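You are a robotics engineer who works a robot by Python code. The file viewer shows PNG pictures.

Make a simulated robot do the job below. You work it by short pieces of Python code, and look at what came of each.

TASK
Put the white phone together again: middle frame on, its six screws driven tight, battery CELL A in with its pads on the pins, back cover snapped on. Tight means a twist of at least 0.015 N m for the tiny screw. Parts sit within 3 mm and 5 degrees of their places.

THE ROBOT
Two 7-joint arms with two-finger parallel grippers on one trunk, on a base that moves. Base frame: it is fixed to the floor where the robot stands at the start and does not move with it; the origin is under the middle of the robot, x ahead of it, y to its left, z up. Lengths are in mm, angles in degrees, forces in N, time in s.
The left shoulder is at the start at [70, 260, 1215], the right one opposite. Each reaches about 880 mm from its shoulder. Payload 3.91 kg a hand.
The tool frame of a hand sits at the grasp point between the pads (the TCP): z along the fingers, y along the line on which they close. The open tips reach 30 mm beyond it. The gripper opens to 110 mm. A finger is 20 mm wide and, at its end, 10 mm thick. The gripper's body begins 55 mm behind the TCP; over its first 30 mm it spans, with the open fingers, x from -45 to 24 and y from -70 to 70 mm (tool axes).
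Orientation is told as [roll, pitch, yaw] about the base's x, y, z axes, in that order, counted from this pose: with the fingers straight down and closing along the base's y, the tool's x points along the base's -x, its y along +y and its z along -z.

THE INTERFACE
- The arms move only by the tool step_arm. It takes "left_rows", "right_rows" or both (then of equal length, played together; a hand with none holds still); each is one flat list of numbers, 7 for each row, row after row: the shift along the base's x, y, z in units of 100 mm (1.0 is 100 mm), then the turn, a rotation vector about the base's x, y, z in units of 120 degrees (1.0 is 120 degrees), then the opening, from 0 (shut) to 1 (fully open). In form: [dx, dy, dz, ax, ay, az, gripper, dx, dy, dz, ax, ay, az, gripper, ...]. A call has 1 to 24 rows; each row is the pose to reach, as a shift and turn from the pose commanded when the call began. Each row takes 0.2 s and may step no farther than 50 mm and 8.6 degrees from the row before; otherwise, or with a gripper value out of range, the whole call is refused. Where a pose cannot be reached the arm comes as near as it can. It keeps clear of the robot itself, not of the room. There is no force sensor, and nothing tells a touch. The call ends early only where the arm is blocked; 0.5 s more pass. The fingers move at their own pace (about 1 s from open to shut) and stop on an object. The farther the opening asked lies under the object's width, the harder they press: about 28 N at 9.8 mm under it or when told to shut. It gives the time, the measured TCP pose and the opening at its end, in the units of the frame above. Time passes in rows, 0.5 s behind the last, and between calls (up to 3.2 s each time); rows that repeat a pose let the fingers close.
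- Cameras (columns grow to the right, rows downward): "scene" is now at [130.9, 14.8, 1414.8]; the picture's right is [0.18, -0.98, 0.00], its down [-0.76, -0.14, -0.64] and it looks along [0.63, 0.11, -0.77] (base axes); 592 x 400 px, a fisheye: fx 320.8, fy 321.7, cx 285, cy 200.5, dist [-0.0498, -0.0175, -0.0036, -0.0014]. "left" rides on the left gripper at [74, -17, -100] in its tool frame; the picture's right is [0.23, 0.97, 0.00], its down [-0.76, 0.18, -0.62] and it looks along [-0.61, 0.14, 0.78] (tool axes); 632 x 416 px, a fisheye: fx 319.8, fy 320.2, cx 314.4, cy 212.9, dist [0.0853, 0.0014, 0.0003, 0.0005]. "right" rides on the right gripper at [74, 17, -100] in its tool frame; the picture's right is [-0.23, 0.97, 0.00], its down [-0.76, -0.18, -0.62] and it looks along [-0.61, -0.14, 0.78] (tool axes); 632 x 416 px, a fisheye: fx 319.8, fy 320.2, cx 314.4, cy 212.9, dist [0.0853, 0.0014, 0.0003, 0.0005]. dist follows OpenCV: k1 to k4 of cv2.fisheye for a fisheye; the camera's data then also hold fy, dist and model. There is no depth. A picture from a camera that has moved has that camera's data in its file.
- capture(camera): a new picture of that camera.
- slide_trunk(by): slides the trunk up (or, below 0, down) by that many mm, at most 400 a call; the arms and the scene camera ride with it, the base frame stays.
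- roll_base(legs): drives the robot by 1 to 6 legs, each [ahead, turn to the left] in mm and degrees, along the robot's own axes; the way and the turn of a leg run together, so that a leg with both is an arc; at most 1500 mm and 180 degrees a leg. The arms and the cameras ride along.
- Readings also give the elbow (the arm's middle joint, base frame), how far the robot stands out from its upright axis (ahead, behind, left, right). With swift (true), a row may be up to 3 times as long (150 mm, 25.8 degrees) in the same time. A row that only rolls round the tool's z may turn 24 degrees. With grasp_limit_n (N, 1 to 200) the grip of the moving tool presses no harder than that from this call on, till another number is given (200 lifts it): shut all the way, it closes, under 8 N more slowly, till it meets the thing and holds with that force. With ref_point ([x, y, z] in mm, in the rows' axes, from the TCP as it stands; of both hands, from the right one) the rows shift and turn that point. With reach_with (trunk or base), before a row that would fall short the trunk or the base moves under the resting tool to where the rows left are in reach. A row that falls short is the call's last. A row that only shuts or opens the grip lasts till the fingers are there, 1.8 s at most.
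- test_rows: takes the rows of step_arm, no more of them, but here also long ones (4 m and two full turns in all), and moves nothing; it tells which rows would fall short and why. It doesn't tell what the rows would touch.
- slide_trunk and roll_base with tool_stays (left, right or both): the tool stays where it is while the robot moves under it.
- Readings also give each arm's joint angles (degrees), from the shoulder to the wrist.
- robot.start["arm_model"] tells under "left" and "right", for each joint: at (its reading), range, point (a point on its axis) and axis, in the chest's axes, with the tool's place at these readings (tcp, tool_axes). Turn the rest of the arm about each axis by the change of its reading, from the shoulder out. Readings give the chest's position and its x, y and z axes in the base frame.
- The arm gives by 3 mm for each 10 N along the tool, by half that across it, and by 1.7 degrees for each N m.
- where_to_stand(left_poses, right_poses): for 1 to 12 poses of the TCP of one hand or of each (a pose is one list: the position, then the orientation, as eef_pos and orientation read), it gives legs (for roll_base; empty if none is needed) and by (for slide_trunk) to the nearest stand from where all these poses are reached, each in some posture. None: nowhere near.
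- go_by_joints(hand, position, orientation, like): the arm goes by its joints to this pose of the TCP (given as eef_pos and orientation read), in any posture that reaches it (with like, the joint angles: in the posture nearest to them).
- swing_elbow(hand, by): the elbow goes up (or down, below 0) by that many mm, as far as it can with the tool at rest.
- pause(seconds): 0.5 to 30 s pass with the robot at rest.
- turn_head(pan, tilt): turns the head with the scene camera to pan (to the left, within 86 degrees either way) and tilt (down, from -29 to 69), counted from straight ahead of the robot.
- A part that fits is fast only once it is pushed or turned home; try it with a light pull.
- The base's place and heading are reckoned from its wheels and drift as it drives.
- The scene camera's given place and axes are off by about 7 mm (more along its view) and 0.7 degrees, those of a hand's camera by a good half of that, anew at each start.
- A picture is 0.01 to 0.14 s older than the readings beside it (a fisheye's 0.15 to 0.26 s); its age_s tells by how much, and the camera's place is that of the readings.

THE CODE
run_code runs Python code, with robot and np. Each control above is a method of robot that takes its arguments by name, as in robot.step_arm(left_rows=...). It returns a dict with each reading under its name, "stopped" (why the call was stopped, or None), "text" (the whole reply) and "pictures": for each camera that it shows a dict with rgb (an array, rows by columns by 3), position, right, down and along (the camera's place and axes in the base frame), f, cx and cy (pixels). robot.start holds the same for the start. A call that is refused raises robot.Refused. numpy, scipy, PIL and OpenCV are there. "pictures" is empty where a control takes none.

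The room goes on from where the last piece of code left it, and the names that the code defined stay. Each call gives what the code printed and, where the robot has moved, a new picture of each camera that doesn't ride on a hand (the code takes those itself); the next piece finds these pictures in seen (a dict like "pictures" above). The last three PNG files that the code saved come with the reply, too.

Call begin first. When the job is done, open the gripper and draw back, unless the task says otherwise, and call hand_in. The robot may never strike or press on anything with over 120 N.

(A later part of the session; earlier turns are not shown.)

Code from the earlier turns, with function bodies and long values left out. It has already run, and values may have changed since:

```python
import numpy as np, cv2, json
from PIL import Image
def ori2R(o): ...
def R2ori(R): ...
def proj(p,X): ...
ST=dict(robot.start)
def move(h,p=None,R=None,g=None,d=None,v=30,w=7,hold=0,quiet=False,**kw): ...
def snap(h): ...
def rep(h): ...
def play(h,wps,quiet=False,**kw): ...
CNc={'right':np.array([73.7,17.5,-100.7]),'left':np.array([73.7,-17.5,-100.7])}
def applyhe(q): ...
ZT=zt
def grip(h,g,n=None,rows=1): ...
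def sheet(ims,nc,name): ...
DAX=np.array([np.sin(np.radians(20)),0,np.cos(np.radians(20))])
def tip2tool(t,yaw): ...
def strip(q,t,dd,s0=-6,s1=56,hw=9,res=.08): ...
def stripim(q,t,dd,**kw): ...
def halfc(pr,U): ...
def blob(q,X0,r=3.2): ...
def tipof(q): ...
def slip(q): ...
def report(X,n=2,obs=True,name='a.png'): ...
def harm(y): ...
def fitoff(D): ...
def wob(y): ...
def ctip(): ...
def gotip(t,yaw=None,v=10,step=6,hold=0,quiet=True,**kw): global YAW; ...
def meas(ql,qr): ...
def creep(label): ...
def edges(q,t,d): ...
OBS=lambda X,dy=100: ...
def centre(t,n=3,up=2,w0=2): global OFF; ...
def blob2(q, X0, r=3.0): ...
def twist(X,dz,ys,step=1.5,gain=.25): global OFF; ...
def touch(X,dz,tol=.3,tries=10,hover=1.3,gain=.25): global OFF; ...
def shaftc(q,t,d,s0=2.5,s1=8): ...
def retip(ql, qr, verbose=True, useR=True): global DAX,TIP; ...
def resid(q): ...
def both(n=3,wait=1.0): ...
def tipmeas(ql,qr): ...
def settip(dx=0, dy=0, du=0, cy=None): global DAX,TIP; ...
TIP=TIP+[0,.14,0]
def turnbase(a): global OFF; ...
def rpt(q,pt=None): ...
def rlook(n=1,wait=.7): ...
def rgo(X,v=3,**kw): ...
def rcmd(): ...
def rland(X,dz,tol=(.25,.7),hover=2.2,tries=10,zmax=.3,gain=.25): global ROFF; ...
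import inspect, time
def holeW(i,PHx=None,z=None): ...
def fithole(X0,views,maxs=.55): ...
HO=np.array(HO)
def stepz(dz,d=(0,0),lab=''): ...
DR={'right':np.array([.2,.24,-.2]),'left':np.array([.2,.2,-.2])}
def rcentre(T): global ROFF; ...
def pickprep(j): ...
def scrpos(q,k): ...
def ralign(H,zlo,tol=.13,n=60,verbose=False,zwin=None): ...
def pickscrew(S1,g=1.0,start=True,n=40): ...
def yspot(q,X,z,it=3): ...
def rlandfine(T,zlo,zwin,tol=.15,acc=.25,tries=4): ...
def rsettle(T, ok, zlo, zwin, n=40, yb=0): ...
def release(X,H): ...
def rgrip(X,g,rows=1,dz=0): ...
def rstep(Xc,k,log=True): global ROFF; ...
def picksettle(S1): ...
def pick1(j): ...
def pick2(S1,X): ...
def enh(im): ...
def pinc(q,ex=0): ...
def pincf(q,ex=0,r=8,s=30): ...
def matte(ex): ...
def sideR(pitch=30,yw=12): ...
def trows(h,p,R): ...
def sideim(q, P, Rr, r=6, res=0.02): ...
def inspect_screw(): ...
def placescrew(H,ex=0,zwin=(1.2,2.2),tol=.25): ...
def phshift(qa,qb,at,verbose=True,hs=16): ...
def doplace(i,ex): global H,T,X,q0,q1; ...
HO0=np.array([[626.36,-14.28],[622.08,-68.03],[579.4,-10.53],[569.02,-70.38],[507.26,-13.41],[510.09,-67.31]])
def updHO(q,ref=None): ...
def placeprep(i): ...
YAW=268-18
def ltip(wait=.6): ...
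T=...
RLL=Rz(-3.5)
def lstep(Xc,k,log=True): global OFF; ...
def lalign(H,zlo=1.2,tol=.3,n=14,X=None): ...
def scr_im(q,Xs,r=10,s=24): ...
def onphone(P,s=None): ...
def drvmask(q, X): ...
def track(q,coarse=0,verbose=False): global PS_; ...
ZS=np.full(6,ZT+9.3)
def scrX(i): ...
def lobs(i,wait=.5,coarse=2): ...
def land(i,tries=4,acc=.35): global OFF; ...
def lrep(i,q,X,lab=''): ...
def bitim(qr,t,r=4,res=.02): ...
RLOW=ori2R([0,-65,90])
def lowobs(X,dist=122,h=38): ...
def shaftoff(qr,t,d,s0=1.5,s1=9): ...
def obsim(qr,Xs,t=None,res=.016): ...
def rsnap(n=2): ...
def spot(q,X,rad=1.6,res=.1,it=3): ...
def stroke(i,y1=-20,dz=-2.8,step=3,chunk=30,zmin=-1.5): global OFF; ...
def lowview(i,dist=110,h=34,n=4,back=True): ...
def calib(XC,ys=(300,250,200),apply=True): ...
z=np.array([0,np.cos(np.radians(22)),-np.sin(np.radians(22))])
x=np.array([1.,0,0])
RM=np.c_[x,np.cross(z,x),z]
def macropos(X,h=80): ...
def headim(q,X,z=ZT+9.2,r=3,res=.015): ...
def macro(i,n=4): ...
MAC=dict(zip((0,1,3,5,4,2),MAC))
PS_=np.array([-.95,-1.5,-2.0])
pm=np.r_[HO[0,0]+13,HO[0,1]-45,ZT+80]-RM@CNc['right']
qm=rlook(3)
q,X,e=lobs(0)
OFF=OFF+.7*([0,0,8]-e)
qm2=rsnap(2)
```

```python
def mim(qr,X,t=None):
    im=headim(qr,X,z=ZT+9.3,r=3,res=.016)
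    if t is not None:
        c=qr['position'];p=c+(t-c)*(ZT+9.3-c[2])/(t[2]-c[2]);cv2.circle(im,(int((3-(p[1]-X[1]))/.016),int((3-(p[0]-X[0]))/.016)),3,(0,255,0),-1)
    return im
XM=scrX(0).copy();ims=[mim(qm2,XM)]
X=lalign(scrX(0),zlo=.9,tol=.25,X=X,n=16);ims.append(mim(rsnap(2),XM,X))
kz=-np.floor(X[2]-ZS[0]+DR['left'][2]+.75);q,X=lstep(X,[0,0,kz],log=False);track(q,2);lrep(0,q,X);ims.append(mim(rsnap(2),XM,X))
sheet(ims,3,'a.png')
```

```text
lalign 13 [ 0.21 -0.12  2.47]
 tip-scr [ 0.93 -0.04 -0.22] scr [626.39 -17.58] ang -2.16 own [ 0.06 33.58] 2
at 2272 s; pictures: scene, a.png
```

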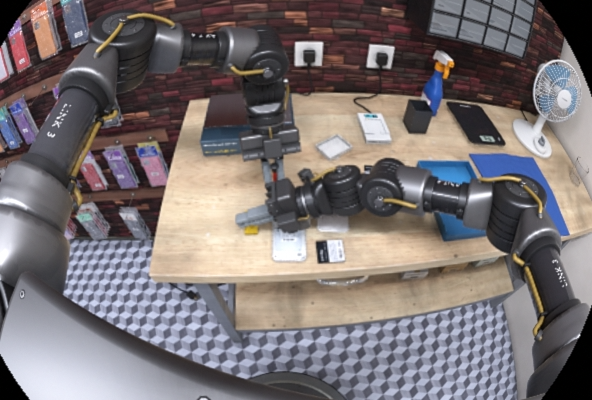

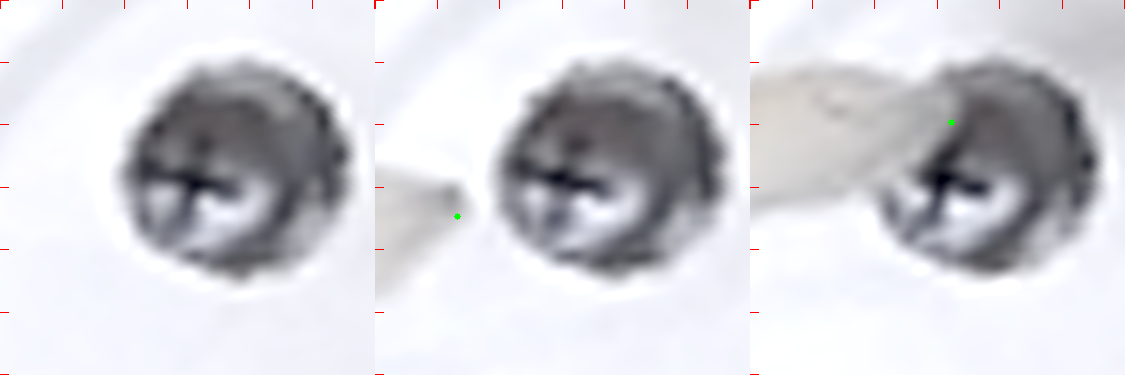

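```python
def lsettle(i,tol=.25,n=30,X=None,verbose=False,zc=-.12):
    if X is None: q,X,e=lobs(i)
    D=DR['left']
    for j in range(n):
        e=X-scrX(i)
        if verbose: print('  ',np.round(e,2))
        if np.hypot(*e[:2])<tol and e[2]<zc+.05: print('settled',j,np.round(e,2));return X
        k=-np.round(RLL.T@(e+D));f=e+D+RLL@np.r_[k[:2],0]
        if np.hypot(*f[:2])<tol and zc+.1<e[2]<2.6 and (not k[:2].any() or e[2]>.6):
            k[2]=-np.floor(f[2]-zc+1.0);lg=False
        elif e[2]<zc+.3: k=np.array([0,0,2.]);lg=False
        else:
            k=-np.round(RLL.T@(e+2*D));k[2]=1 if e[2]<1.5 else -max(1,int(e[2]-.7));lg=True
        q,X=lstep(X,k,log=lg)
        if not lg: track(q,2)
    raise RuntimeError('not settled')
X=lsettle(0,X=X,verbose=True)
ims=[mim(rsnap(2),XM,X)];T=scrX(0)
gotip(T+[0,0,-1.8]+OFF);q,X,e=lobs(0);lrep(0,q,X);ims.append(mim(rsnap(2),XM,X))
sheet(ims,3,'a.png')
```

```text
[ 0.93 -0.04 -0.22]
   [1.6  0.12 1.43]
   [0.34 0.06 2.27]
   [-0.3   0.21  0.62]
   [-0.35  0.13 -0.24]
   [0.32 0.12 1.06]
   [-0.3   0.21  1.79]
   [-0.33  0.23 -0.22]
   [0.06 0.32 1.63]
   [0.14 0.3  0.35]
   [-0.55  0.35  1.15]
   [-0.35  0.35  1.89]
   [-0.11  0.31  0.26]
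   [-0.09  0.31  0.34]
   [0.15 0.33 1.12]
   [-0.66  0.41  1.97]
   [-0.5   0.4   0.65]
   [-0.02 -0.65  1.27]
   [0.19 0.39 1.94]
   [-0.65  0.39  0.65]
   [-0.35  0.47  1.45]
   [-0.1   0.45  2.21]
   [0.98 0.37 0.91]
   [0.95 0.76 1.86]
   [ 0.01 -0.3   0.21]
   [ 0.24 -0.37  1.01]
   [-0.54 -0.33  1.75]
   [-0.37 -0.32  0.47]
   [-0.07  0.69  1.25]
   [0.16 0.7  2.02]
Traceback (most recent call last):
  File "code179", line 17, in <module>
    X=lsettle(0,X=X,verbose=True)
  File "code179", line 16, in lsettle
    raise RuntimeError('not settled')
RuntimeError: not settled
at 2304 s; pictures: scene
```

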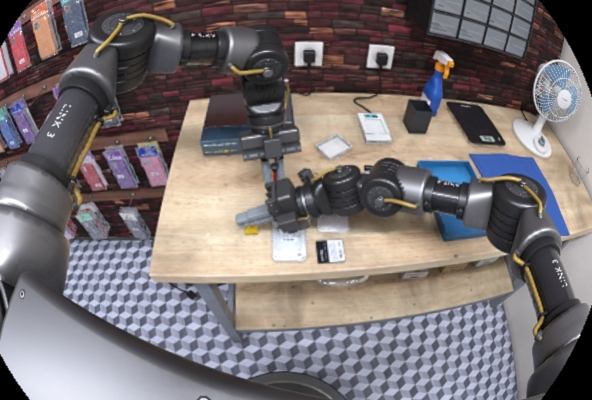

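```python
def lsettle(i,tol=.25,n=30,X=None,verbose=False,zc=-.12,y0=None):
    global YAW
    if X is None: q,X,e=lobs(i)
    y0=YAW if y0 is None else y0
    for j in range(n):
        e=X-scrX(i);D=DR['left']
        if verbose: print('  ',YAW,np.round(e,2))
        if np.hypot(*e[:2])<tol and e[2]<zc+.05: print('settled',j,np.round(e,2));return X
        k=-np.round(RLL.T@(e+D));f=e+D+RLL@np.r_[k[:2],0]
        fut=[RLL.T@(e+m*D) for m in range(1,6)];soon=min(np.hypot(*(a[:2]-np.round(a[:2]))) for a in fut)<tol*.9
        if np.hypot(*f[:2])<tol and zc+.1<e[2]<2.6 and (not k[:2].any() or e[2]>.6):
            k[2]=-np.floor(f[2]-zc+1.0);lg=False
        elif e[2]<zc+.3: k=np.array([0,0,2.]);lg=False
        elif not soon:
            y=y0+np.random.choice([d for d in (-3,-2,-1,0,1,2,3) if y0+d!=YAW]);gotip(scrX(i)+[-.2,0,1.6]+OFF,y,step=8);q,X=ltip();continue
        else:
            k=-np.round(RLL.T@(e+2*D));k[2]=1 if e[2]<1.5 else -max(1,int(e[2]-.7));lg=True
        q,X=lstep(X,k,log=lg)
        if not lg: track(q,2)
    raise RuntimeError('not settled')
X=lsettle(0,verbose=True,tol=.28)
ims=[mim(rsnap(2),XM,X)];T=scrX(0)
gotip(T+[.2,0,-1.8]+OFF);q,X,e=lobs(0);lrep(0,q,X);ims.append(mim(rsnap(2),XM,X))
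sheet(ims,3,'a.png')
```

```text
190 [ 0.52 -0.25  0.75]
   190 [-0.01 -0.18  2.26]
   190 [ 0.01 -0.24 -0.08]
settled 2 [ 0.01 -0.24 -0.08]
 tip-scr [ 0.17  0.48 -0.24] scr [626.6  -17.63] ang -2.50 own [ 0.07 33.53] 2
at 2308 s; pictures: scene, a.png
```

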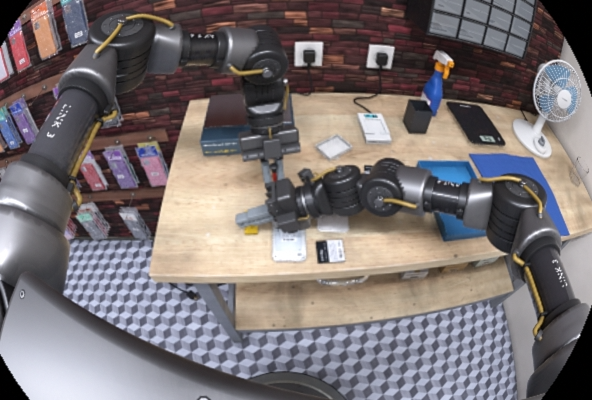

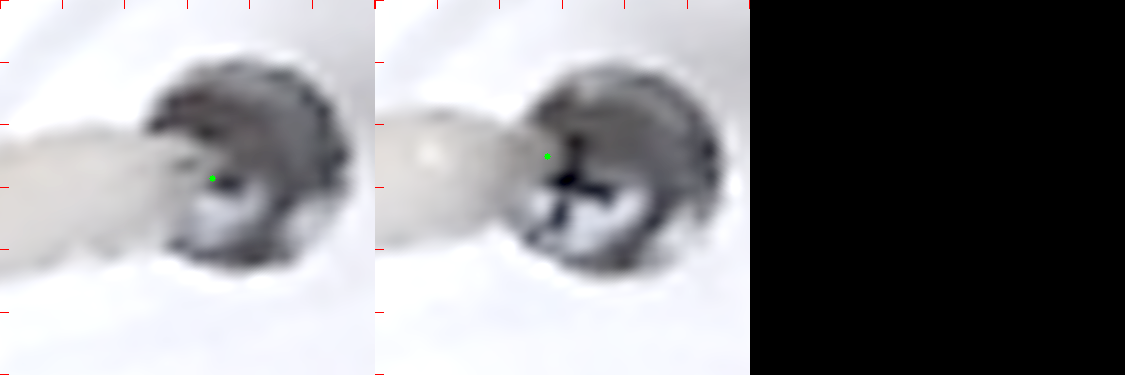

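```python
ims=[]
for y in (186,182,178,174,170,166,162):
    gotip(T+[-.1,-.25,-1.8]+OFF,y,step=2);q,X,e=lobs(0);lrep(0,q,X,y);ims.append(mim(rsnap(2),XM,X))
    if e[2]<-1.1: break
gotip(ctip()+[0,0,5]);q,X,e=lobs(0);ims.append(mim(rsnap(2),XM,X))
sheet(ims,4,'a.png')
```

```text
186 tip-scr [ 0.79  0.48 -0.26] scr [626.49 -17.66] ang -2.12 own [ 0.05 33.58] 2
182 tip-scr [ 0.73 -0.15 -0.27] scr [626.59 -17.73] ang -2.39 own [ 0.07 33.5 ] 2
178 tip-scr [ 0.59 -0.32 -0.28] scr [626.43 -17.73] ang -2.21 own [ 0.06 33.55] 2
174 tip-scr [ 0.31 -0.57 -0.27] scr [626.39 -17.71] ang -2.22 own [ 0.07 33.54] 2
170 tip-scr [ 0.41 -0.64 -0.35] scr [626.39 -17.78] ang -2.13 own [ 0.06 33.57] 2
track [-0.95 -1.28 -2.21] n 3 res 0.69
166 tip-scr [ 0.38 -0.71 -0.34] scr [626.39 -17.79] ang -2.21 own [ 0.04 33.56] 3
162 tip-scr [ 0.48 -0.6  -0.34] scr [626.25 -17.83] ang -2.17 own [-0.02 33.54] 3
at 2318 s; pictures: scene, a.png
```

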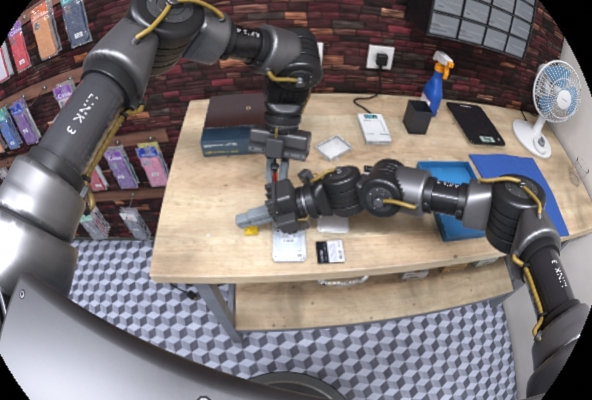

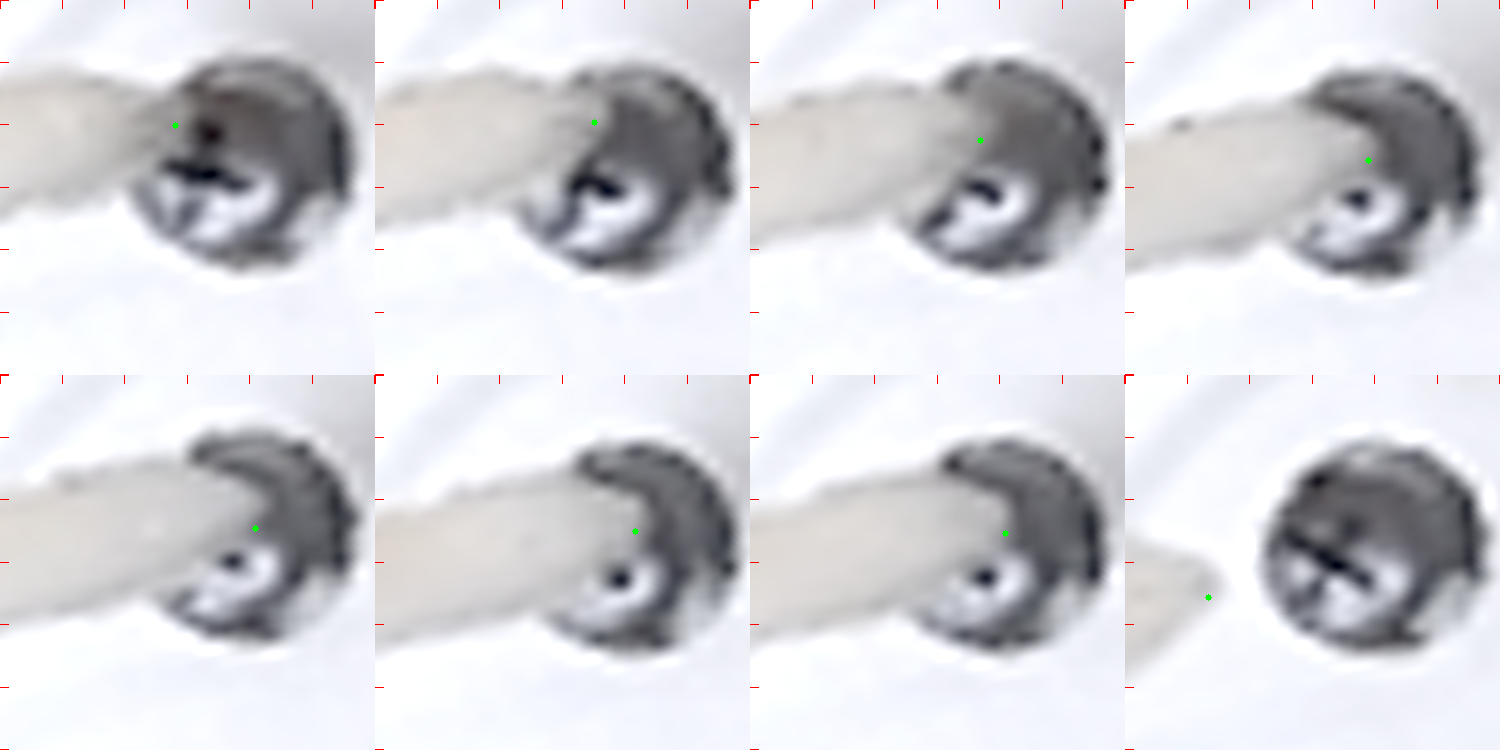

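```python
def edge2(q,t,d):
    im,S_,U,n=strip(q,t,d,s0=66,s1=100,hw=5);im=im.astype(float);red=(im[...,0]-(im[...,1]+im[...,2])/2)
    pr=red[:,np.abs(U)<1.5].mean(1);hi=np.median(pr[(S_>E2C+2.5)&(S_<E2C+5)]);lo=np.median(pr[(S_>E2C-6)&(S_<E2C-3)])
    m=(S_>E2C-3)&(S_<E2C+2.5);return E2C+2.5-np.sum(np.clip((pr[m]-lo)/(hi-lo),0,1))*.08
t,d=tipof(q);im=stripim(q,t,d,s0=20,s1=105,res=.12);Image.fromarray(np.clip(im*1.8,0,255).astype(np.uint8)).save('a.png')
RPK=np.array([560,-245,ZT+110])
move('right',d=[-10,-60,5],quiet=True);move('right',RPK,RM,v=40)
```

```text
right t 2321.4 pos [ 558.9 -246.7  989.6] ori [-68.   -0.1 180. ] w 1.6 err [-1.14 -1.67 -0.86] [ 0.    0.1  -0.01] J [85.0, 34.9, -111.2, 86.0, -14.4, 49.3, -32.6]
at 2321 s; pictures: scene, a.png
```

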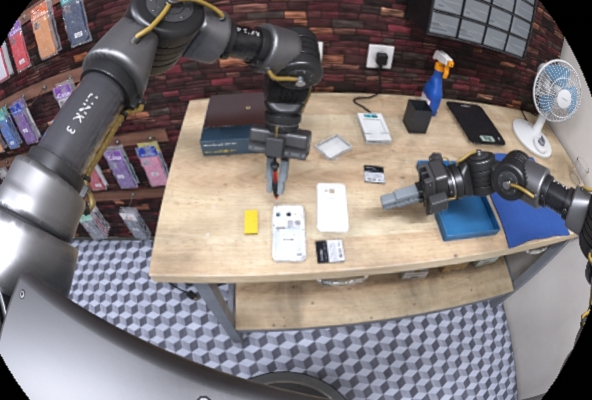

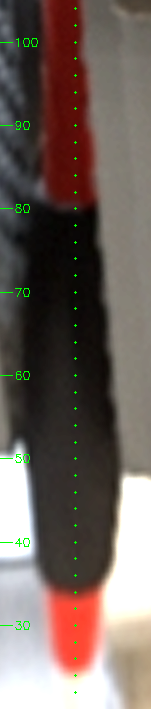

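```python
E2C=80.3
def own(q):
    t,d=tipof(q);c,e,_=edges(q,t,d);return np.array([c,e,edge2(q,t,d)])
OWN0=own(q);print(OWN0)
OWN0[:2]=[0.02,33.56]
PIV=[0.,0.]
def fixtip(q,g=.6,verbose=False):
    o=own(q)-OWN0;du=-o[2];dx=-(o[1]-o[2])/.5
    ax=g*dx if abs(dx)>.15 else 0;au=g*du if abs(du)>.1 else 0
    if ax or au: settip(np.clip(ax,-.6,.6),0,np.clip(au,-.3,.3));PIV[0]+=ax;PIV[1]+=au
    return o,dx
def stroke(i,y1=-20,dz=-2.3,step=2,chunk=20,zmin=-1.1,yb=0.,verbose=True):
    global OFF
    T=scrX(i);log=[];first=True;ok=True
    while YAW>y1+1:
        y=YAW if first else max(y1,YAW-chunk);first=False
        b=yb*ori2R([0,0,y])[:,1]
        gotip(T+[0,0,dz]+OFF+b,y,step=step);q,X,e=lobs(i);o,dx=fixtip(q);X=tipof(q)[0];e=X-scrX(i);et=ori2R([0,0,y]).T@e
        log.append((YAW,*e,PS_[2],*o))
        if verbose: print('%4d'%YAW,'tip-scr',np.round(e,2),'tool',np.round(et[:2],2),'scr-T',np.round(HO[i,:2]-T[:2],2),'ang %.2f'%PS_[2],'own',np.round(o,2),'piv %.2f'%PIV[0],q.get('tn'),q.get('ninl'))
        OFF[:2]-=.2*(X-T)[:2]
        if np.hypot(*e[:2])>1.45 or e[2]<zmin: print('off the screw');ok=False;break
    gotip(ctip()+[0,0,7],v=10);return np.array(log),ok
t0=time.time()
gotip(scrX(0)+[0,0,4]+OFF,315,step=3.5);q,X,e=lobs(0);print(fixtip(q),e);OFF=OFF+.6*([0,0,4]-e)
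X=lsettle(0,tol=.45)
L,ok=stroke(0);print(time.time()-t0);rep('left')
```

```text
[-0.002 33.559 80.512]
(array([-0.034, -0.036, -0.169]), np.float64(-0.26605189923840555)) [-0.605 -0.078  5.189]
settled 3 [-0.04  0.29 -0.44]
 317 tip-scr [-0.39 -0.5  -0.49] tool [-0.05 -0.63] scr-T [-0.07 -0.01] ang -2.04 own [-0.09  0.   -0.06] piv -0.16 4 219
 297 tip-scr [-0.49 -0.54 -0.8 ] tool [-0.26 -0.68] scr-T [ 0.14 -0.2 ] ang -2.21 own [-0.11 -0.06 -0.04] piv -0.16 5 150
track [-0.7  -1.63 -2.16] n 5 res 0.57
 277 tip-scr [-0.45 -0.14 -0.74] tool [-0.08 -0.46] scr-T [ 0.2  -0.29] ang -2.16 own [ 0.   -0.16  0.17] piv 0.24 5 99
 257 tip-scr [-0.28  0.4  -0.25] tool [ 0.33 -0.36] scr-T [ 0.03 -0.37] ang -2.24 own [-0.06 -0.14  0.12] piv 0.56 4 110
 237 tip-scr [ 0.7   0.65 -0.07] tool [0.92 0.23] scr-T [ 0.05 -0.3 ] ang -2.32 own [ 0.13 -0.11  0.22] piv 0.95 3 138
 217 tip-scr [0.71 0.36 0.02] tool [0.78 0.14] scr-T [ 0.33 -0.21] ang -2.60 own [-0.15 -0.21  0.25] piv 1.51 2 220
 197 tip-scr [ 0.2  -0.05  0.05] tool [0.18 0.11] scr-T [ 0.32 -0.38] ang -2.61 own [-0.01 -0.27  0.26] piv 2.15 3 317
 177 tip-scr [-0.04  0.    0.22] tool [-0.04 -0.  ] scr-T [ 0.18 -0.4 ] ang -2.42 own [-0.12 -0.33  0.48] piv 3.12 3 267
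 157 tip-scr [ 0.31 -0.05  0.22] tool [ 0.3  -0.07] scr-T [ 0.06 -0.35] ang -2.30 own [-0.07 -0.38  0.27] piv 3.91 4 231
 137 tip-scr [ 0.38 -0.41  0.34] tool [0.55 0.04] scr-T [ 0.16 -0.41] ang -2.41 own [-0.03 -0.36  0.33] piv 4.73 4 196
track [-0.98 -1.35 -2.6 ] n 6 res 0.63
 117 tip-scr [-0.03  0.39  0.62] tool [-0.36 -0.15] scr-T [ 0.11 -0.45] ang -2.60 own [-0.17 -0.52  0.63] piv 6.11 6 141
  97 tip-scr [0.1  0.2  0.54] tool [-0.19 -0.12] scr-T [ 0.18 -0.42] ang -2.49 own [-0.4  -0.5   0.31] piv 7.08 6 129
  77 tip-scr [ 0.37 -0.75  0.53] tool [ 0.64 -0.53] scr-T [ 0.18 -0.41] ang -2.64 own [-0.15 -0.35  0.13] piv 7.65 6 120
  57 tip-scr [-0.39  0.13  0.54] tool [0.11 0.4 ] scr-T [ 0.23 -0.27] ang -2.66 own [ 0.02 -0.24  0.3 ] piv 8.30 4 156
  37 tip-scr [-0.61  0.17  0.58] tool [0.38 0.5 ] scr-T [ 0.11 -0.08] ang -2.78 own [ 0.16 -0.18  0.09] piv 8.63 3 229
  17 tip-scr [-0.38  0.23  0.55] tool [0.3  0.33] scr-T [0.04 0.01] ang -2.55 own [ 0.15 -0.06  0.17] piv 8.91 3 234
  -3 tip-scr [-0.07  0.43  0.39] tool [0.1  0.43] scr-T [-0.01  0.11] ang -2.56 own [ 0.24 -0.03 -0.12] piv 8.81 3 206
 -20 tip-scr [0.   0.51 0.36] tool [0.17 0.48] scr-T [-0.07  0.09] ang -2.69 own [0.29 0.01 0.04] piv 8.81 3 227
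154.07317113876343
left t 2385.5 pos [615.5 -13.4 975.1] ori [  0.  -31.  -20.2] w 11.1 err [ 0.03 -0.52  1.06] [-0.22  0.27 -0.29] J [108.8, 15.3, -126.7, 124.2, -60.4, -31.9, -167.8]
at 2386 s; pictures: scene
```

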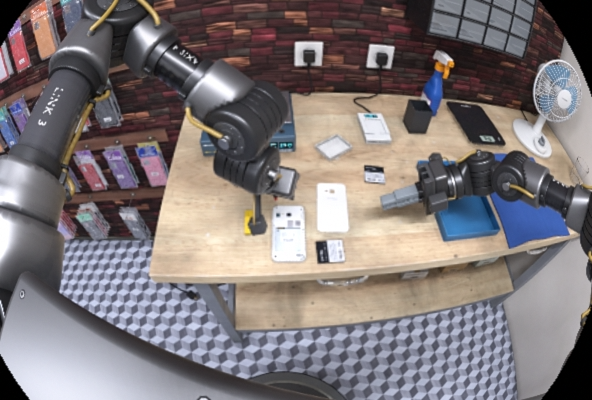

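```python
gotip(ctip()+[0,0,25],v=25);gotip([626,60,ZT+50],120,v=25,step=4);gotip([626,120,ZT+50],270,v=25,step=4)
q0=macro(0);q1=macro(1)
sheet([headim(MAC[0],[626.3,-17.6]),headim(q0,HO[0]),headim(q1,HO[1])],3,'a.png');print(TIP,DAX,PIV)
```

```text
[32.784  0.234 73.542] [ 0.518 -0.005  0.856] [np.float64(8.807182748367824), np.float64(-2.0192400665588677)]
at 2407 s; pictures: scene, a.png
```

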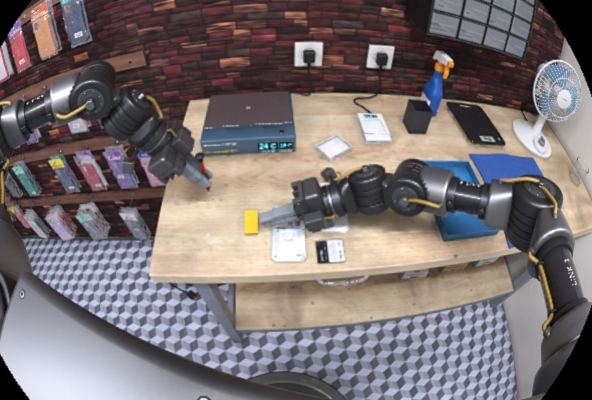

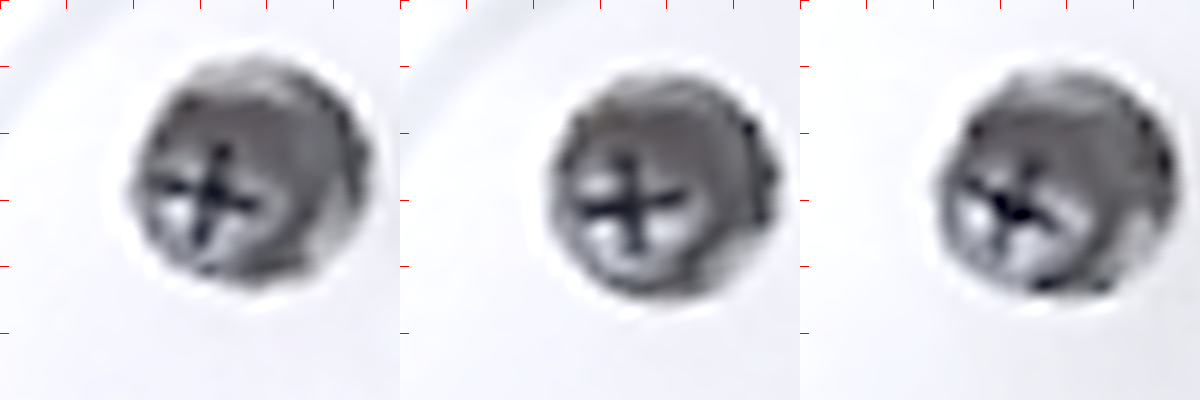

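```python
TIPA=np.array([27.6,.3,77.9]) if False else None
CM=np.array([632,-105,ZT+80.]);move('right',CM-RM@CNc['right'],RM,quiet=True)
gotip([640,60,ZT+70],180,v=25,step=4);gotip(np.r_[622,-15,ZT+66]+OFF,v=20)
ql,qr=both(3,.6);t,d=tipof(ql);print(ql['ninl'],qr['ninl'],t,own(ql)-OWN0)
a=stripim(qr,t,d,s0=-6,s1=60,res=.06);b=stripim(ql,t,d,s0=-6,s1=93,res=.09,hw=13.5)
sheet([np.clip(a*1.3,0,255).astype(np.uint8),b[:a.shape[0],:a.shape[1]]],2,'a.png')
Image.fromarray(cv2.resize(qr['rgb'],None,fx=2,fy=2,interpolation=cv2.INTER_CUBIC)).save('b.png')
```

```text
250 124 [621.072 -13.969 945.801] [ 0.335 -0.241 -0.05 ]
at 2415 s; pictures: scene, a.png, b.png
```

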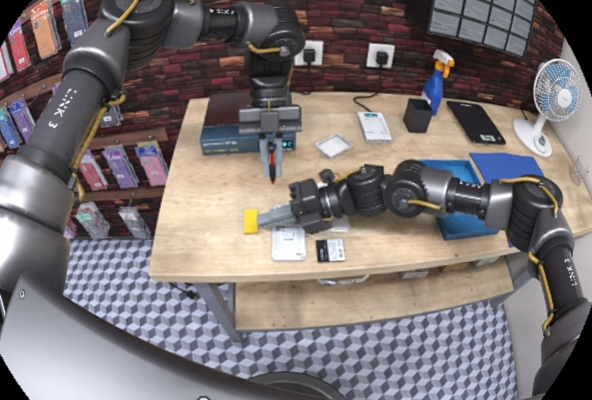

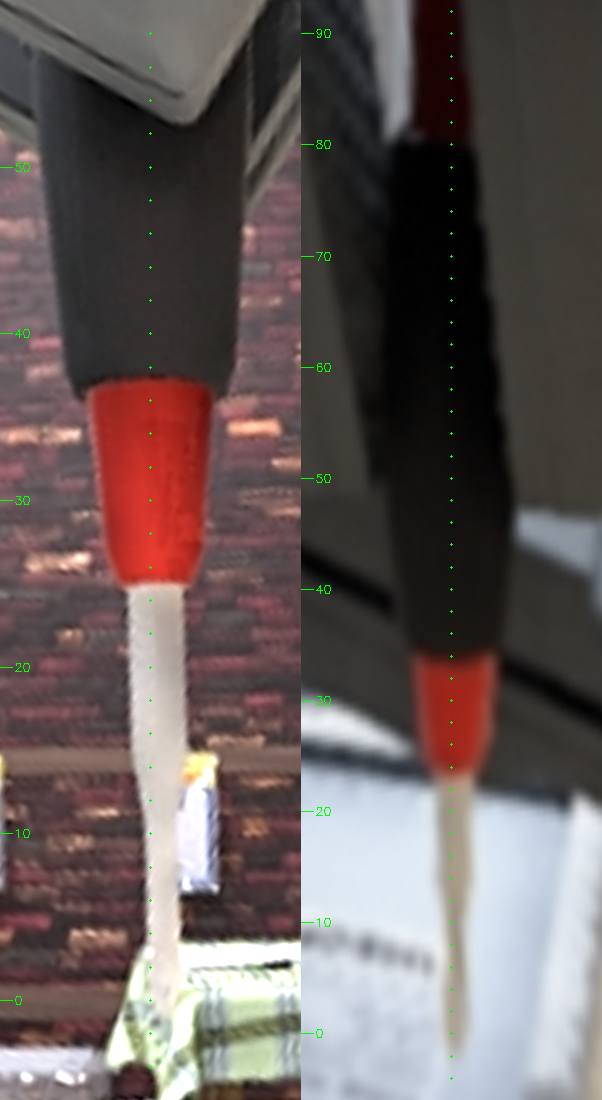

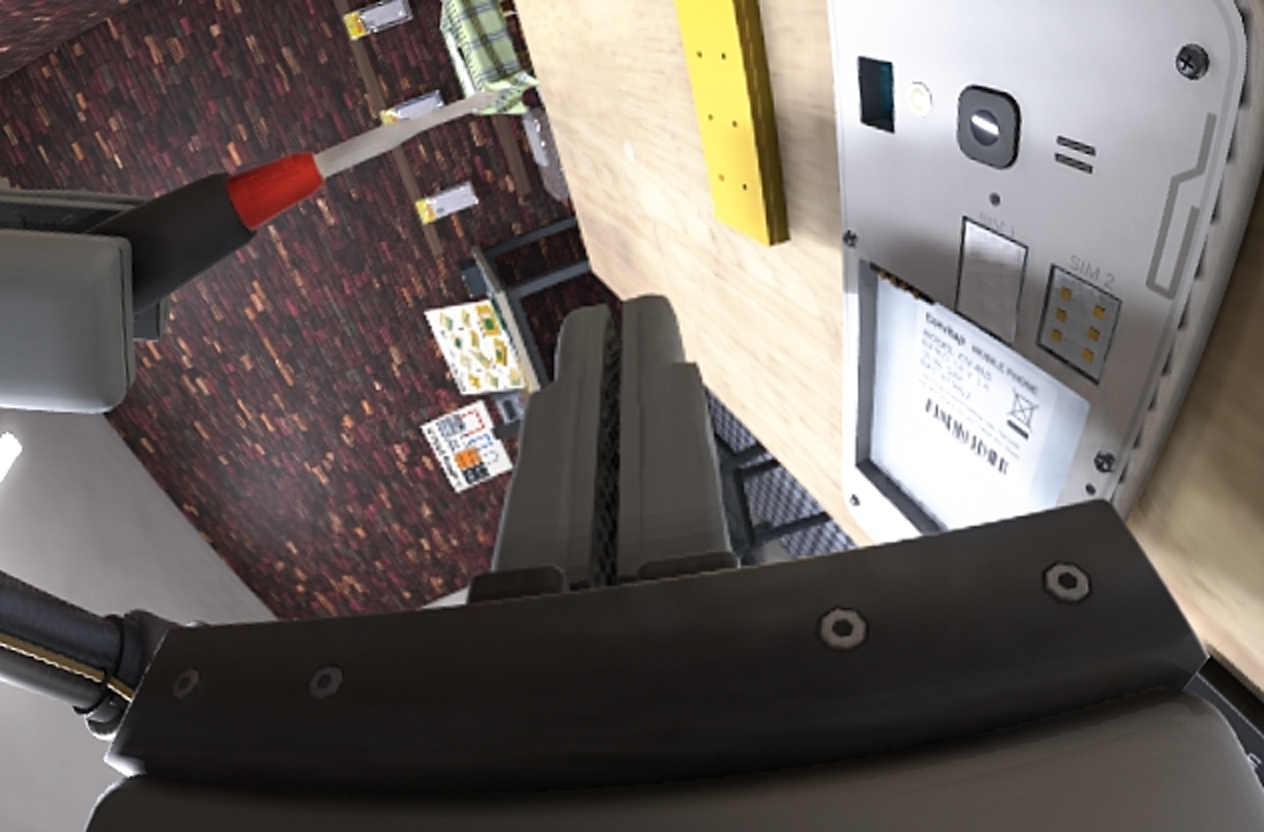

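```python
def setaxis(dx0,sp,dy=0,du=0):
    # tip moves by dx0, the axis point at s=sp stays
    global TIP,DAX
    e1=np.cross([0,1,0],DAX);e1/=np.linalg.norm(e1);e2=np.cross(DAX,e1)
    TIP=TIP+e1*dx0+e2*dy+du*DAX;DAX=DAX+e1*dx0/sp+e2*dy/57;DAX/=np.linalg.norm(DAX)
setaxis(.95,35,-.5,.8);print(TIP,DAX,np.degrees(np.arcsin(DAX[0])),'grip pt',TIP-56*DAX)
XH=np.array([611,43.3,ZT+5.8])
gotip(XH+[0,0,30]+OFF,v=20);gotip(XH+[0,0,4]+OFF,v=15);q,X=ltip();OFF=OFF+(XH+[0,0,4]-X)
gotip(XH+[0,0,-2.0]+OFF,v=3);q,X=ltip();print(np.round(X-XH,2),q['ninl'])
qr=rsnap(2);sheet([np.clip(stripim(qr,*tipof(q),s0=-6,s1=60,res=.08)*1.3,0,255).astype(np.uint8)],1,'a.png')
```

```text
[34.01  -0.27  73.733] [ 0.541 -0.014  0.841] 32.73014547870577 grip pt [ 3.731  0.509 26.631]
[-0.    0.46  0.71] 257
at 2419 s; pictures: scene, a.png
```

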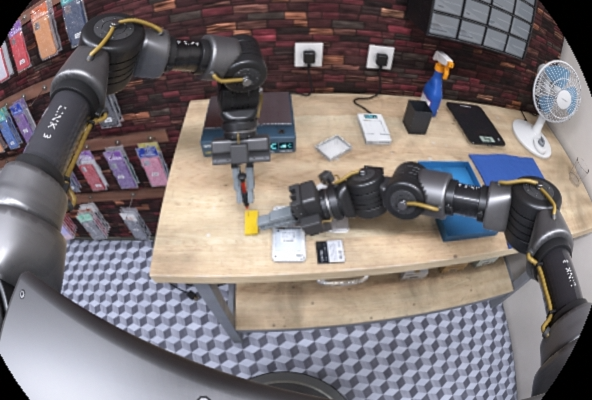

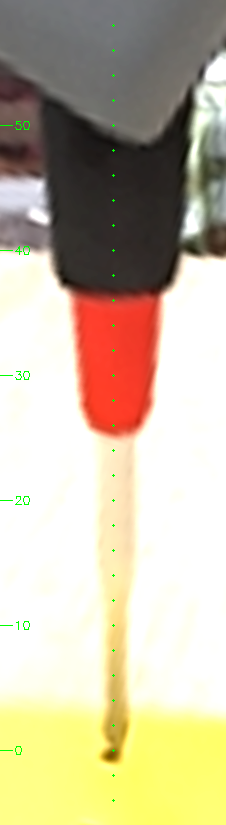

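```python
GP=TIP-56*DAX;XT=X.copy();a0=np.degrees(np.arcsin(DAX[0]))
def setdrv(ang,L):
    global TIP,DAX
    DAX=np.array([np.sin(np.radians(ang)),0,np.cos(np.radians(ang))]);TIP=np.array([GP[0],.0,GP[2]])+L*DAX
grip('left',0,n=4);print(ST['left_width'])
for k,(ang,L) in enumerate([(31,55.5),(29,55),(27,54),(25.5,53),(24,52),(24,50),(24,48)]):
    setdrv(ang,L);p,R=tip2tool(XT+[0,0,-1.5]+OFF+wob(YAW),YAW);play('left',[(p,R,0)],quiet=True)
    q,X=ltip();print(ang,L,np.round(X-XT,2),ST['left_width'],np.round(own(q),2))
qr=rsnap(2);sheet([np.clip(stripim(qr,*tipof(q),s0=-6,s1=60,res=.08)*1.3,0,255).astype(np.uint8)],1,'a.png')
```

```text
left t 2419.6 pos [621.8  44.1 966.1] ori [  0.9 -33.2 179.7] w 11.8 err [ 1.   -1.58  0.7 ] [ 0.04  0.47 -0.06] J [100.9, 19.7, -126.0, 78.7, -68.8, 48.5, -17.0]
11.8
31 55.5 [-1.17 -0.17 -1.23] 11.8 [-0.26 35.18 82.18]
29 55 [-1.   -0.03 -0.98] 11.8 [-0.32 34.68 81.78]
27 54 [-1.12 -0.07 -0.28] 11.8 [-0.36 33.77 81.22]
25.5 53 [-1.06  0.17  0.17] 11.8 [-0.53 33.19 80.58]
24 52 [-1.07  1.26  0.06] 11.8 [-1.   33.4  80.64]
24 50 [-0.9   1.12 -1.27] 11.8 [-1.06 32.47 79.45]
24 48 [-0.8   1.05  0.7 ] 11.8 [-2.78 31.6  77.7 ]
at 2428 s; pictures: scene, a.png
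```

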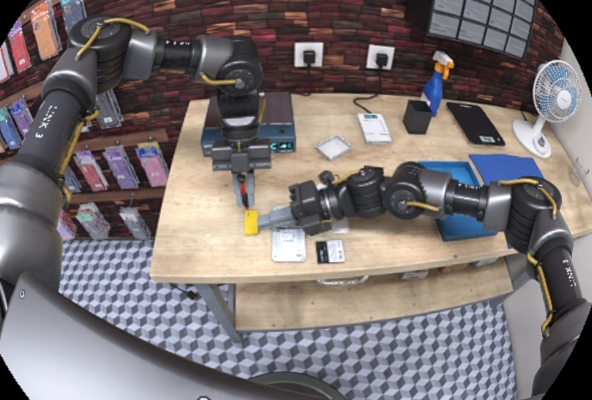

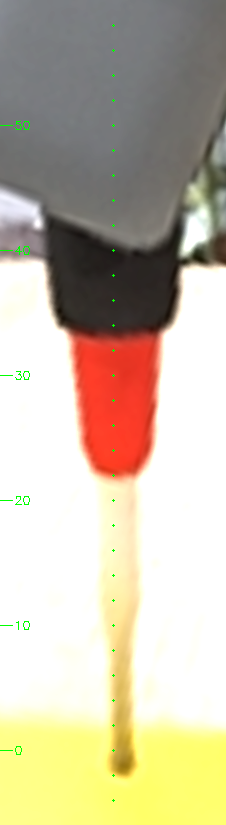

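```python
move('left',d=[.5,-1.3,0],quiet=True);grip('left',0,n=200,rows=2);print(ST['left_width'])
move('left',d=[0,0,12],v=4,quiet=True)
setdrv(24,50.8)
gotip([640,30,ZT+50],v=20);gotip(np.r_[622,-15,ZT+45]+OFF,v=20)
ql,qr=both(3,.6);t,d=tipof(ql);print(ql['ninl'],qr['ninl'],t,own(ql)-OWN0,ST['left_width'])
a=stripim(qr,t,d,s0=-6,s1=60,res=.06);b=stripim(ql,t,d,s0=-6,s1=93,res=.09,hw=13.5)
sheet([np.clip(a*1.1,0,255).astype(np.uint8),b[:a.shape[0],:a.shape[1]]],2,'a.png')
Image.fromarray(cv2.resize(ql['rgb'],None,fx=2,fy=2,interpolation=cv2.INTER_CUBIC)).save('b.png')
```

```text
left t 2429.1 pos [618.1  43.4 963.4] ori [ -0.3 -24.2 179.7] w 11.3 err [ 0.65 -0.49  3.36] [ 0.27  0.2  -0.43] J [101.9, 22.6, -122.3, 87.9, -66.7, 35.9, -9.1]
11.3
316 111 [620.774 -14.756 925.482] [-0.297 -0.235 -0.191] 11.3
at 2433 s; pictures: scene, a.png, b.png
```

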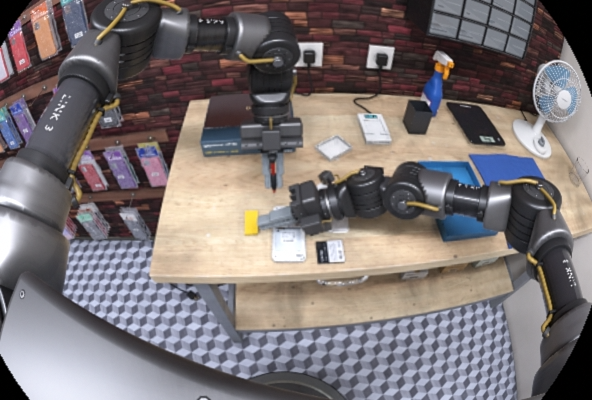

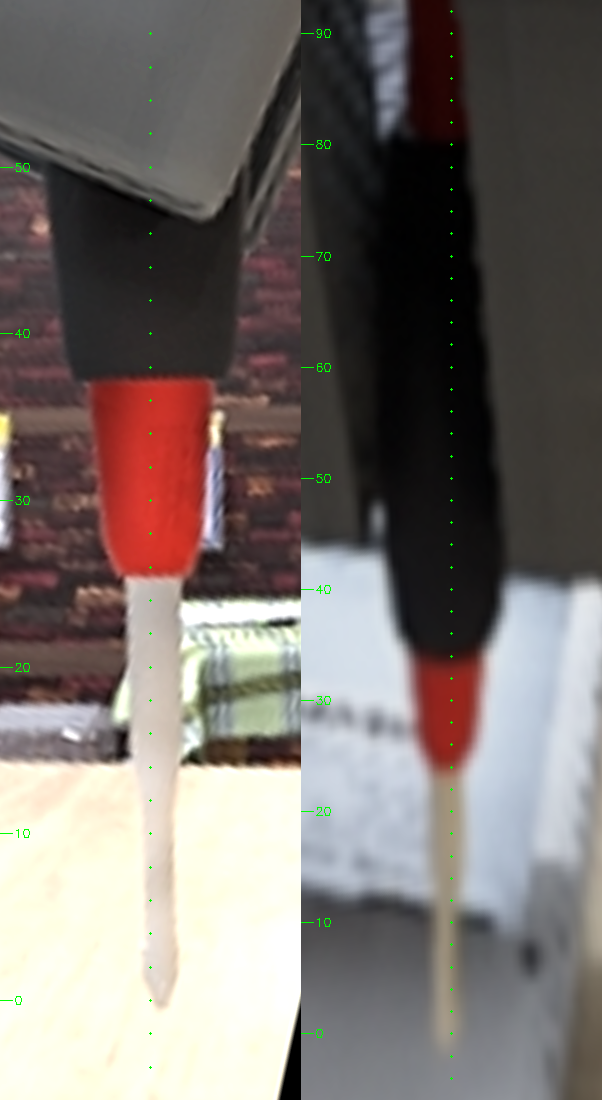

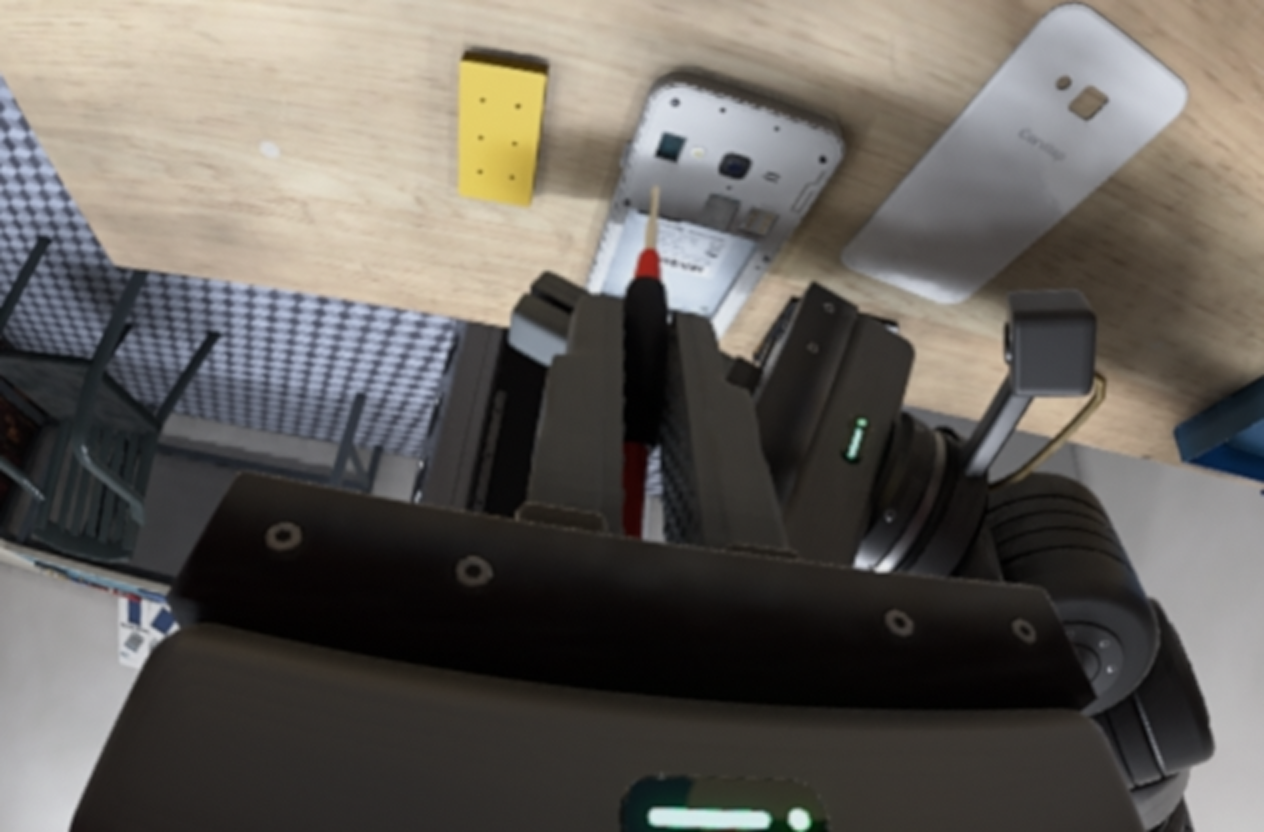

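```python
setaxis(.72,32,0,.35);TIP[1]+=.33
def own3(q):
    t,d=tipof(q);im,S_,U,n=strip(q,t,d,s0=12,s1=92,hw=8);im=im.astype(float);red=im[...,0]-(im[...,1]+im[...,2])/2
    c,w=halfc(red[(S_>26.5)&(S_<31)].mean(0),U);pr=red[:,np.abs(U-c)<.9].mean(1)
    def ed(a,b,sa,sb):
        va=np.median(pr[(S_>sa[0])&(S_<sa[1])]);vb=np.median(pr[(S_>sb[0])&(S_<sb[1])]);m=(S_>a)&(S_<b)
        return a+np.sum(np.clip((pr[m]-vb)/(va-vb),0,1))*.08
    return np.array([c,ed(21,26.5,(18,21),(26.5,28.5)),ed(31,37,(29,31),(38,42)),ed(77.5,83,(74,77.5),(83,85.5))])
SENS=np.array([[-.52,1],[-.29,1],[.2,1]]);WS=np.array([1,1,.6])
def pivot(q):
    o=own3(q)-OW;x=np.linalg.lstsq(np.vstack([SENS*WS[:,None],[0,.3]]),np.r_[o[1:]*WS,0],rcond=None)[0];return x[0],x[1],o
OS=[]
for y in (180,220,260,300,315):
    gotip(np.r_[HO[0,:2],ZT+40]+OFF,y,step=4)
    if y==180: move('right',[560,-285,ZT+110],RM,v=40,quiet=True);gotip(scrX(0)+[0,0,6]+OFF,v=15)
    gotip(scrX(0)+[0,0,6]+OFF,v=15);q,X,e=lobs(0);OS.append(own3(q));print(y,np.round(OS[-1],2),np.round(e,2))
OW=np.mean(OS,0);OW[0]=0
```

```text
180 [-0.07 24.42 33.58 80.16] [-1.02  0.85  7.58]
220 [-0.03 24.32 33.5  80.4 ] [-0.96  1.15  6.68]
track [-1.   -1.02 -2.62] n 4 res 0.54
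260 [ 0.01 24.36 33.55 80.33] [-1.94  0.61  6.59]
300 [-0.05 24.26 33.51 80.26] [-0.66  1.13  7.02]
315 [-0.08 24.22 33.51 80.21] [-1.04  1.25  6.04]
at 2451 s; pictures: scene
```

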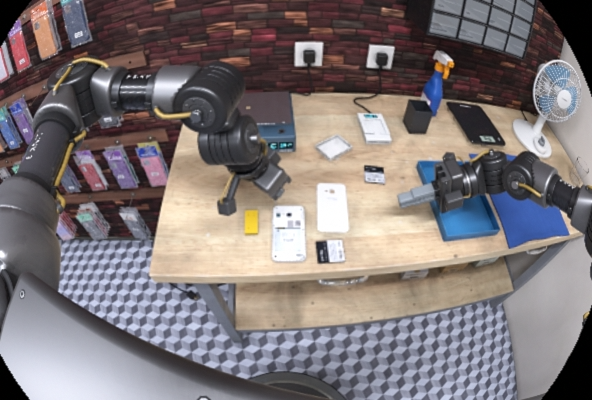

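```python
OFF=OFF+[1.1,-1.05,-.7];TIP[1]+=.04
def updtip(n=2):
    ps=[]
    for k in range(n):
        q=applyhe(snap('left'));ps.append(pivot(q)[:2])
    dx,a=np.mean(ps,0)
    if abs(dx)>.15 or abs(a)>.15: setaxis(dx,57,0,-a);PIV[0]+=dx;PIV[1]+=a;print('tip updated',round(dx,2),round(a,2),'angle %.1f'%np.degrees(np.arcsin(DAX[0])))
PIV=[0.,0.]
def stroke(i,y1=-20,dz=-2.3,step=2,chunk=24,verbose=True,lim=1.35,stop_ang=2.5):
    global OFF
    T=scrX(i);log=[];first=True;res='done';a0=PS_[2]
    while YAW>y1+1:
        y=YAW if first else max(y1,YAW-chunk);first=False
        gotip(T+[0,0,dz]+OFF,y,step=step);q,X,e=lobs(i);dx,a,o=pivot(q);Ry_=ori2R([0,0,y]);et=Ry_.T@e;P=et[:2]+[dx,-1.7*o[0]]
        log.append((YAW,*e,PS_[2],dx,a))
        if verbose: print('%4d'%YAW,'hand',np.round(et[:2],2),'P',np.round(P,2),'z %.2f'%(X[2]+a-ZT),'scr-T',np.round(HO[i,:2]-T[:2],2),'ang %.2f'%PS_[2],'piv %.2f ax %.2f'%(dx,a),q.get('tn'),q.get('ninl'))
        OFF[:2]-=.15*(X-T)[:2]
        if PS_[2]<a0-stop_ang: res='phone turns';break
        if np.hypot(*P)>lim: res='off';break
    gotip(ctip()+[0,0,7],v=10);print(res);return np.array(log),res
t0=time.time();ZS[0]=ZT+8.75
X=lsettle(0,tol=.45,zc=-.2)
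L,res=stroke(0);print(time.time()-t0);updtip()
```

```text
Traceback (most recent call last):
  File "code190", line 22, in <module>
    X=lsettle(0,tol=.45,zc=-.2)
  File "code180", line 20, in lsettle
    raise RuntimeError('not settled')
RuntimeError: not settled
at 2482 s; pictures: scene
```

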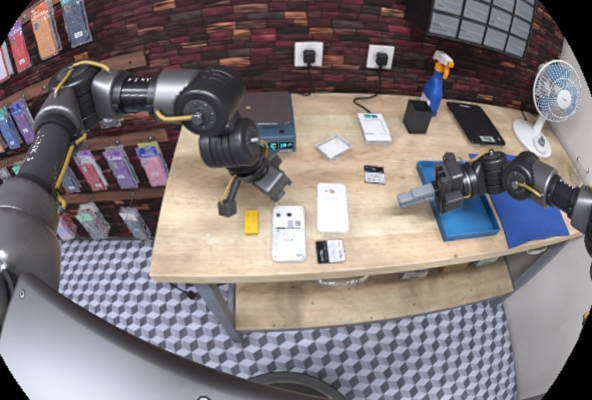

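```python
def lsettle(i,tol=.45,n=25,X=None,verbose=False,y0=None):
    global YAW,OFF
    if X is None: q,X,e=lobs(i)
    y0=YAW if y0 is None else y0;down=False
    for j in range(n):
        e=X-scrX(i);D=DR['left']
        if verbose: print('  ',YAW,np.round(e,2))
        if down and np.hypot(*e[:2])<tol+.1 and e[2]<.9: print('settled',j,np.round(e,2),'z %.2f'%(X[2]-ZT));return X
        k=-np.round(RLL.T@(e+D));f=e+D+RLL@np.r_[k[:2],0];was=down;down=False
        fut=[RLL.T@(e+m*D) for m in range(1,4)];soon=min(np.hypot(*(a[:2]-np.round(a[:2]))) for a in fut)<tol*.9
        if was or e[2]<.7: k=np.r_[0,0,2.];lg=False
        elif np.hypot(*f[:2])<tol and e[2]<3.2 and not k[:2].any():
            k[2]=-np.floor(f[2]+1.3);lg=False;down=True
        elif not soon:
            y=y0+np.random.choice([d for d in (-3,-2,-1,0,1,2) if y0+d!=YAW]);gotip(scrX(i)+[-.2,0,2.0]+OFF,y,step=8);q,X=ltip();continue
        else:
            k=-np.round(RLL.T@(e+2*D));k[2]=1 if e[2]<2.0 else -max(1,int(e[2]-1.1));lg=True
        q,X=lstep(X,k,log=lg)
        if not lg: track(q,2)
    raise RuntimeError('not settled')
t0=time.time();print(OFF)
X=lsettle(0,verbose=True,y0=315)
L,res=stroke(0);print(time.time()-t0);updtip()
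```

```text
[-0.192  0.818 -0.03 ]
   314 [-0.38 -0.35  0.13]
   314 [-0.22 -0.31  3.01]
   314 [-0.18 -0.24  0.17]
settled 2 [-0.18 -0.24  0.17] z 8.92
 314 hand [-0.08 -0.29] P [ 0.15 -0.09] z 8.83 scr-T [-0.    0.03] ang -2.69 piv 0.23 ax -0.00 4 196
track [-1.06 -1.2  -2.69] n 6 res 0.62
 290 hand [-0.71 -0.47] P [-0.15 -0.12] z 8.64 scr-T [ 0.14 -0.04] ang -2.69 piv 0.56 ax 0.10 6 129
track [-1.05 -1.25 -2.64] n 4 res 0.75
 266 hand [-1.25 -0.45] P [-0.6  -0.02] z 8.52 scr-T [ 0.14 -0.04] ang -2.64 piv 0.65 ax 0.12 4 109
 242 hand [-0.2   0.18] P [0.2  0.31] z 9.03 scr-T [-0.18  0.09] ang -2.64 piv 0.41 ax 0.07 5 128
 218 hand [0.59 0.02] P [1.03 0.4 ] z 8.98 scr-T [-0.23 -0.23] ang -2.49 piv 0.43 ax 0.09 2 216
 194 hand [ 0.03 -0.14] P [ 0.09 -0.03] z 8.75 scr-T [ 0.25 -0.16] ang -2.92 piv 0.06 ax -0.04 3 307
 170 hand [-0.27 -0.56] P [ 0.09 -0.38] z 8.78 scr-T [-0.04 -0.29] ang -2.91 piv 0.35 ax 0.04 4 253
 146 hand [-0.35 -0.42] P [ 0.26 -0.17] z 8.84 scr-T [ 0.15 -0.4 ] ang -3.10 piv 0.61 ax 0.21 4 227
 122 hand [-0.02  0.06] P [0.37 0.06] z 8.75 scr-T [ 0.09 -0.48] ang -3.05 piv 0.39 ax 0.12 6 172
  98 hand [-0.21 -0.03] P [0.29 0.04] z 8.70 scr-T [ 0.26 -0.42] ang -3.04 piv 0.50 ax 0.12 6 151
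  74 hand [-0.01 -0.03] P [ 0.15 -0.02] z 8.55 scr-T [ 0.23 -0.31] ang -3.18 piv 0.16 ax 0.02 6 138
  50 hand [-0.  -0.2] P [ 0.28 -0.13] z 8.77 scr-T [ 0.21 -0.25] ang -3.29 piv 0.28 ax 0.04 4 202
  26 hand [-0.27 -0.11] P [ 0.   -0.09] z 8.62 scr-T [ 0.29 -0.18] ang -3.32 piv 0.28 ax 0.04 3 315
   2 hand [1.1  1.56] P [1.49 1.53] z 8.05 scr-T [ 0.74 -0.54] ang -3.52 piv 0.39 ax 0.08 3 279
off
114.52257871627808
tip updated 0.32 0.06 angle 25.6
at 2528 s; pictures: scene
```

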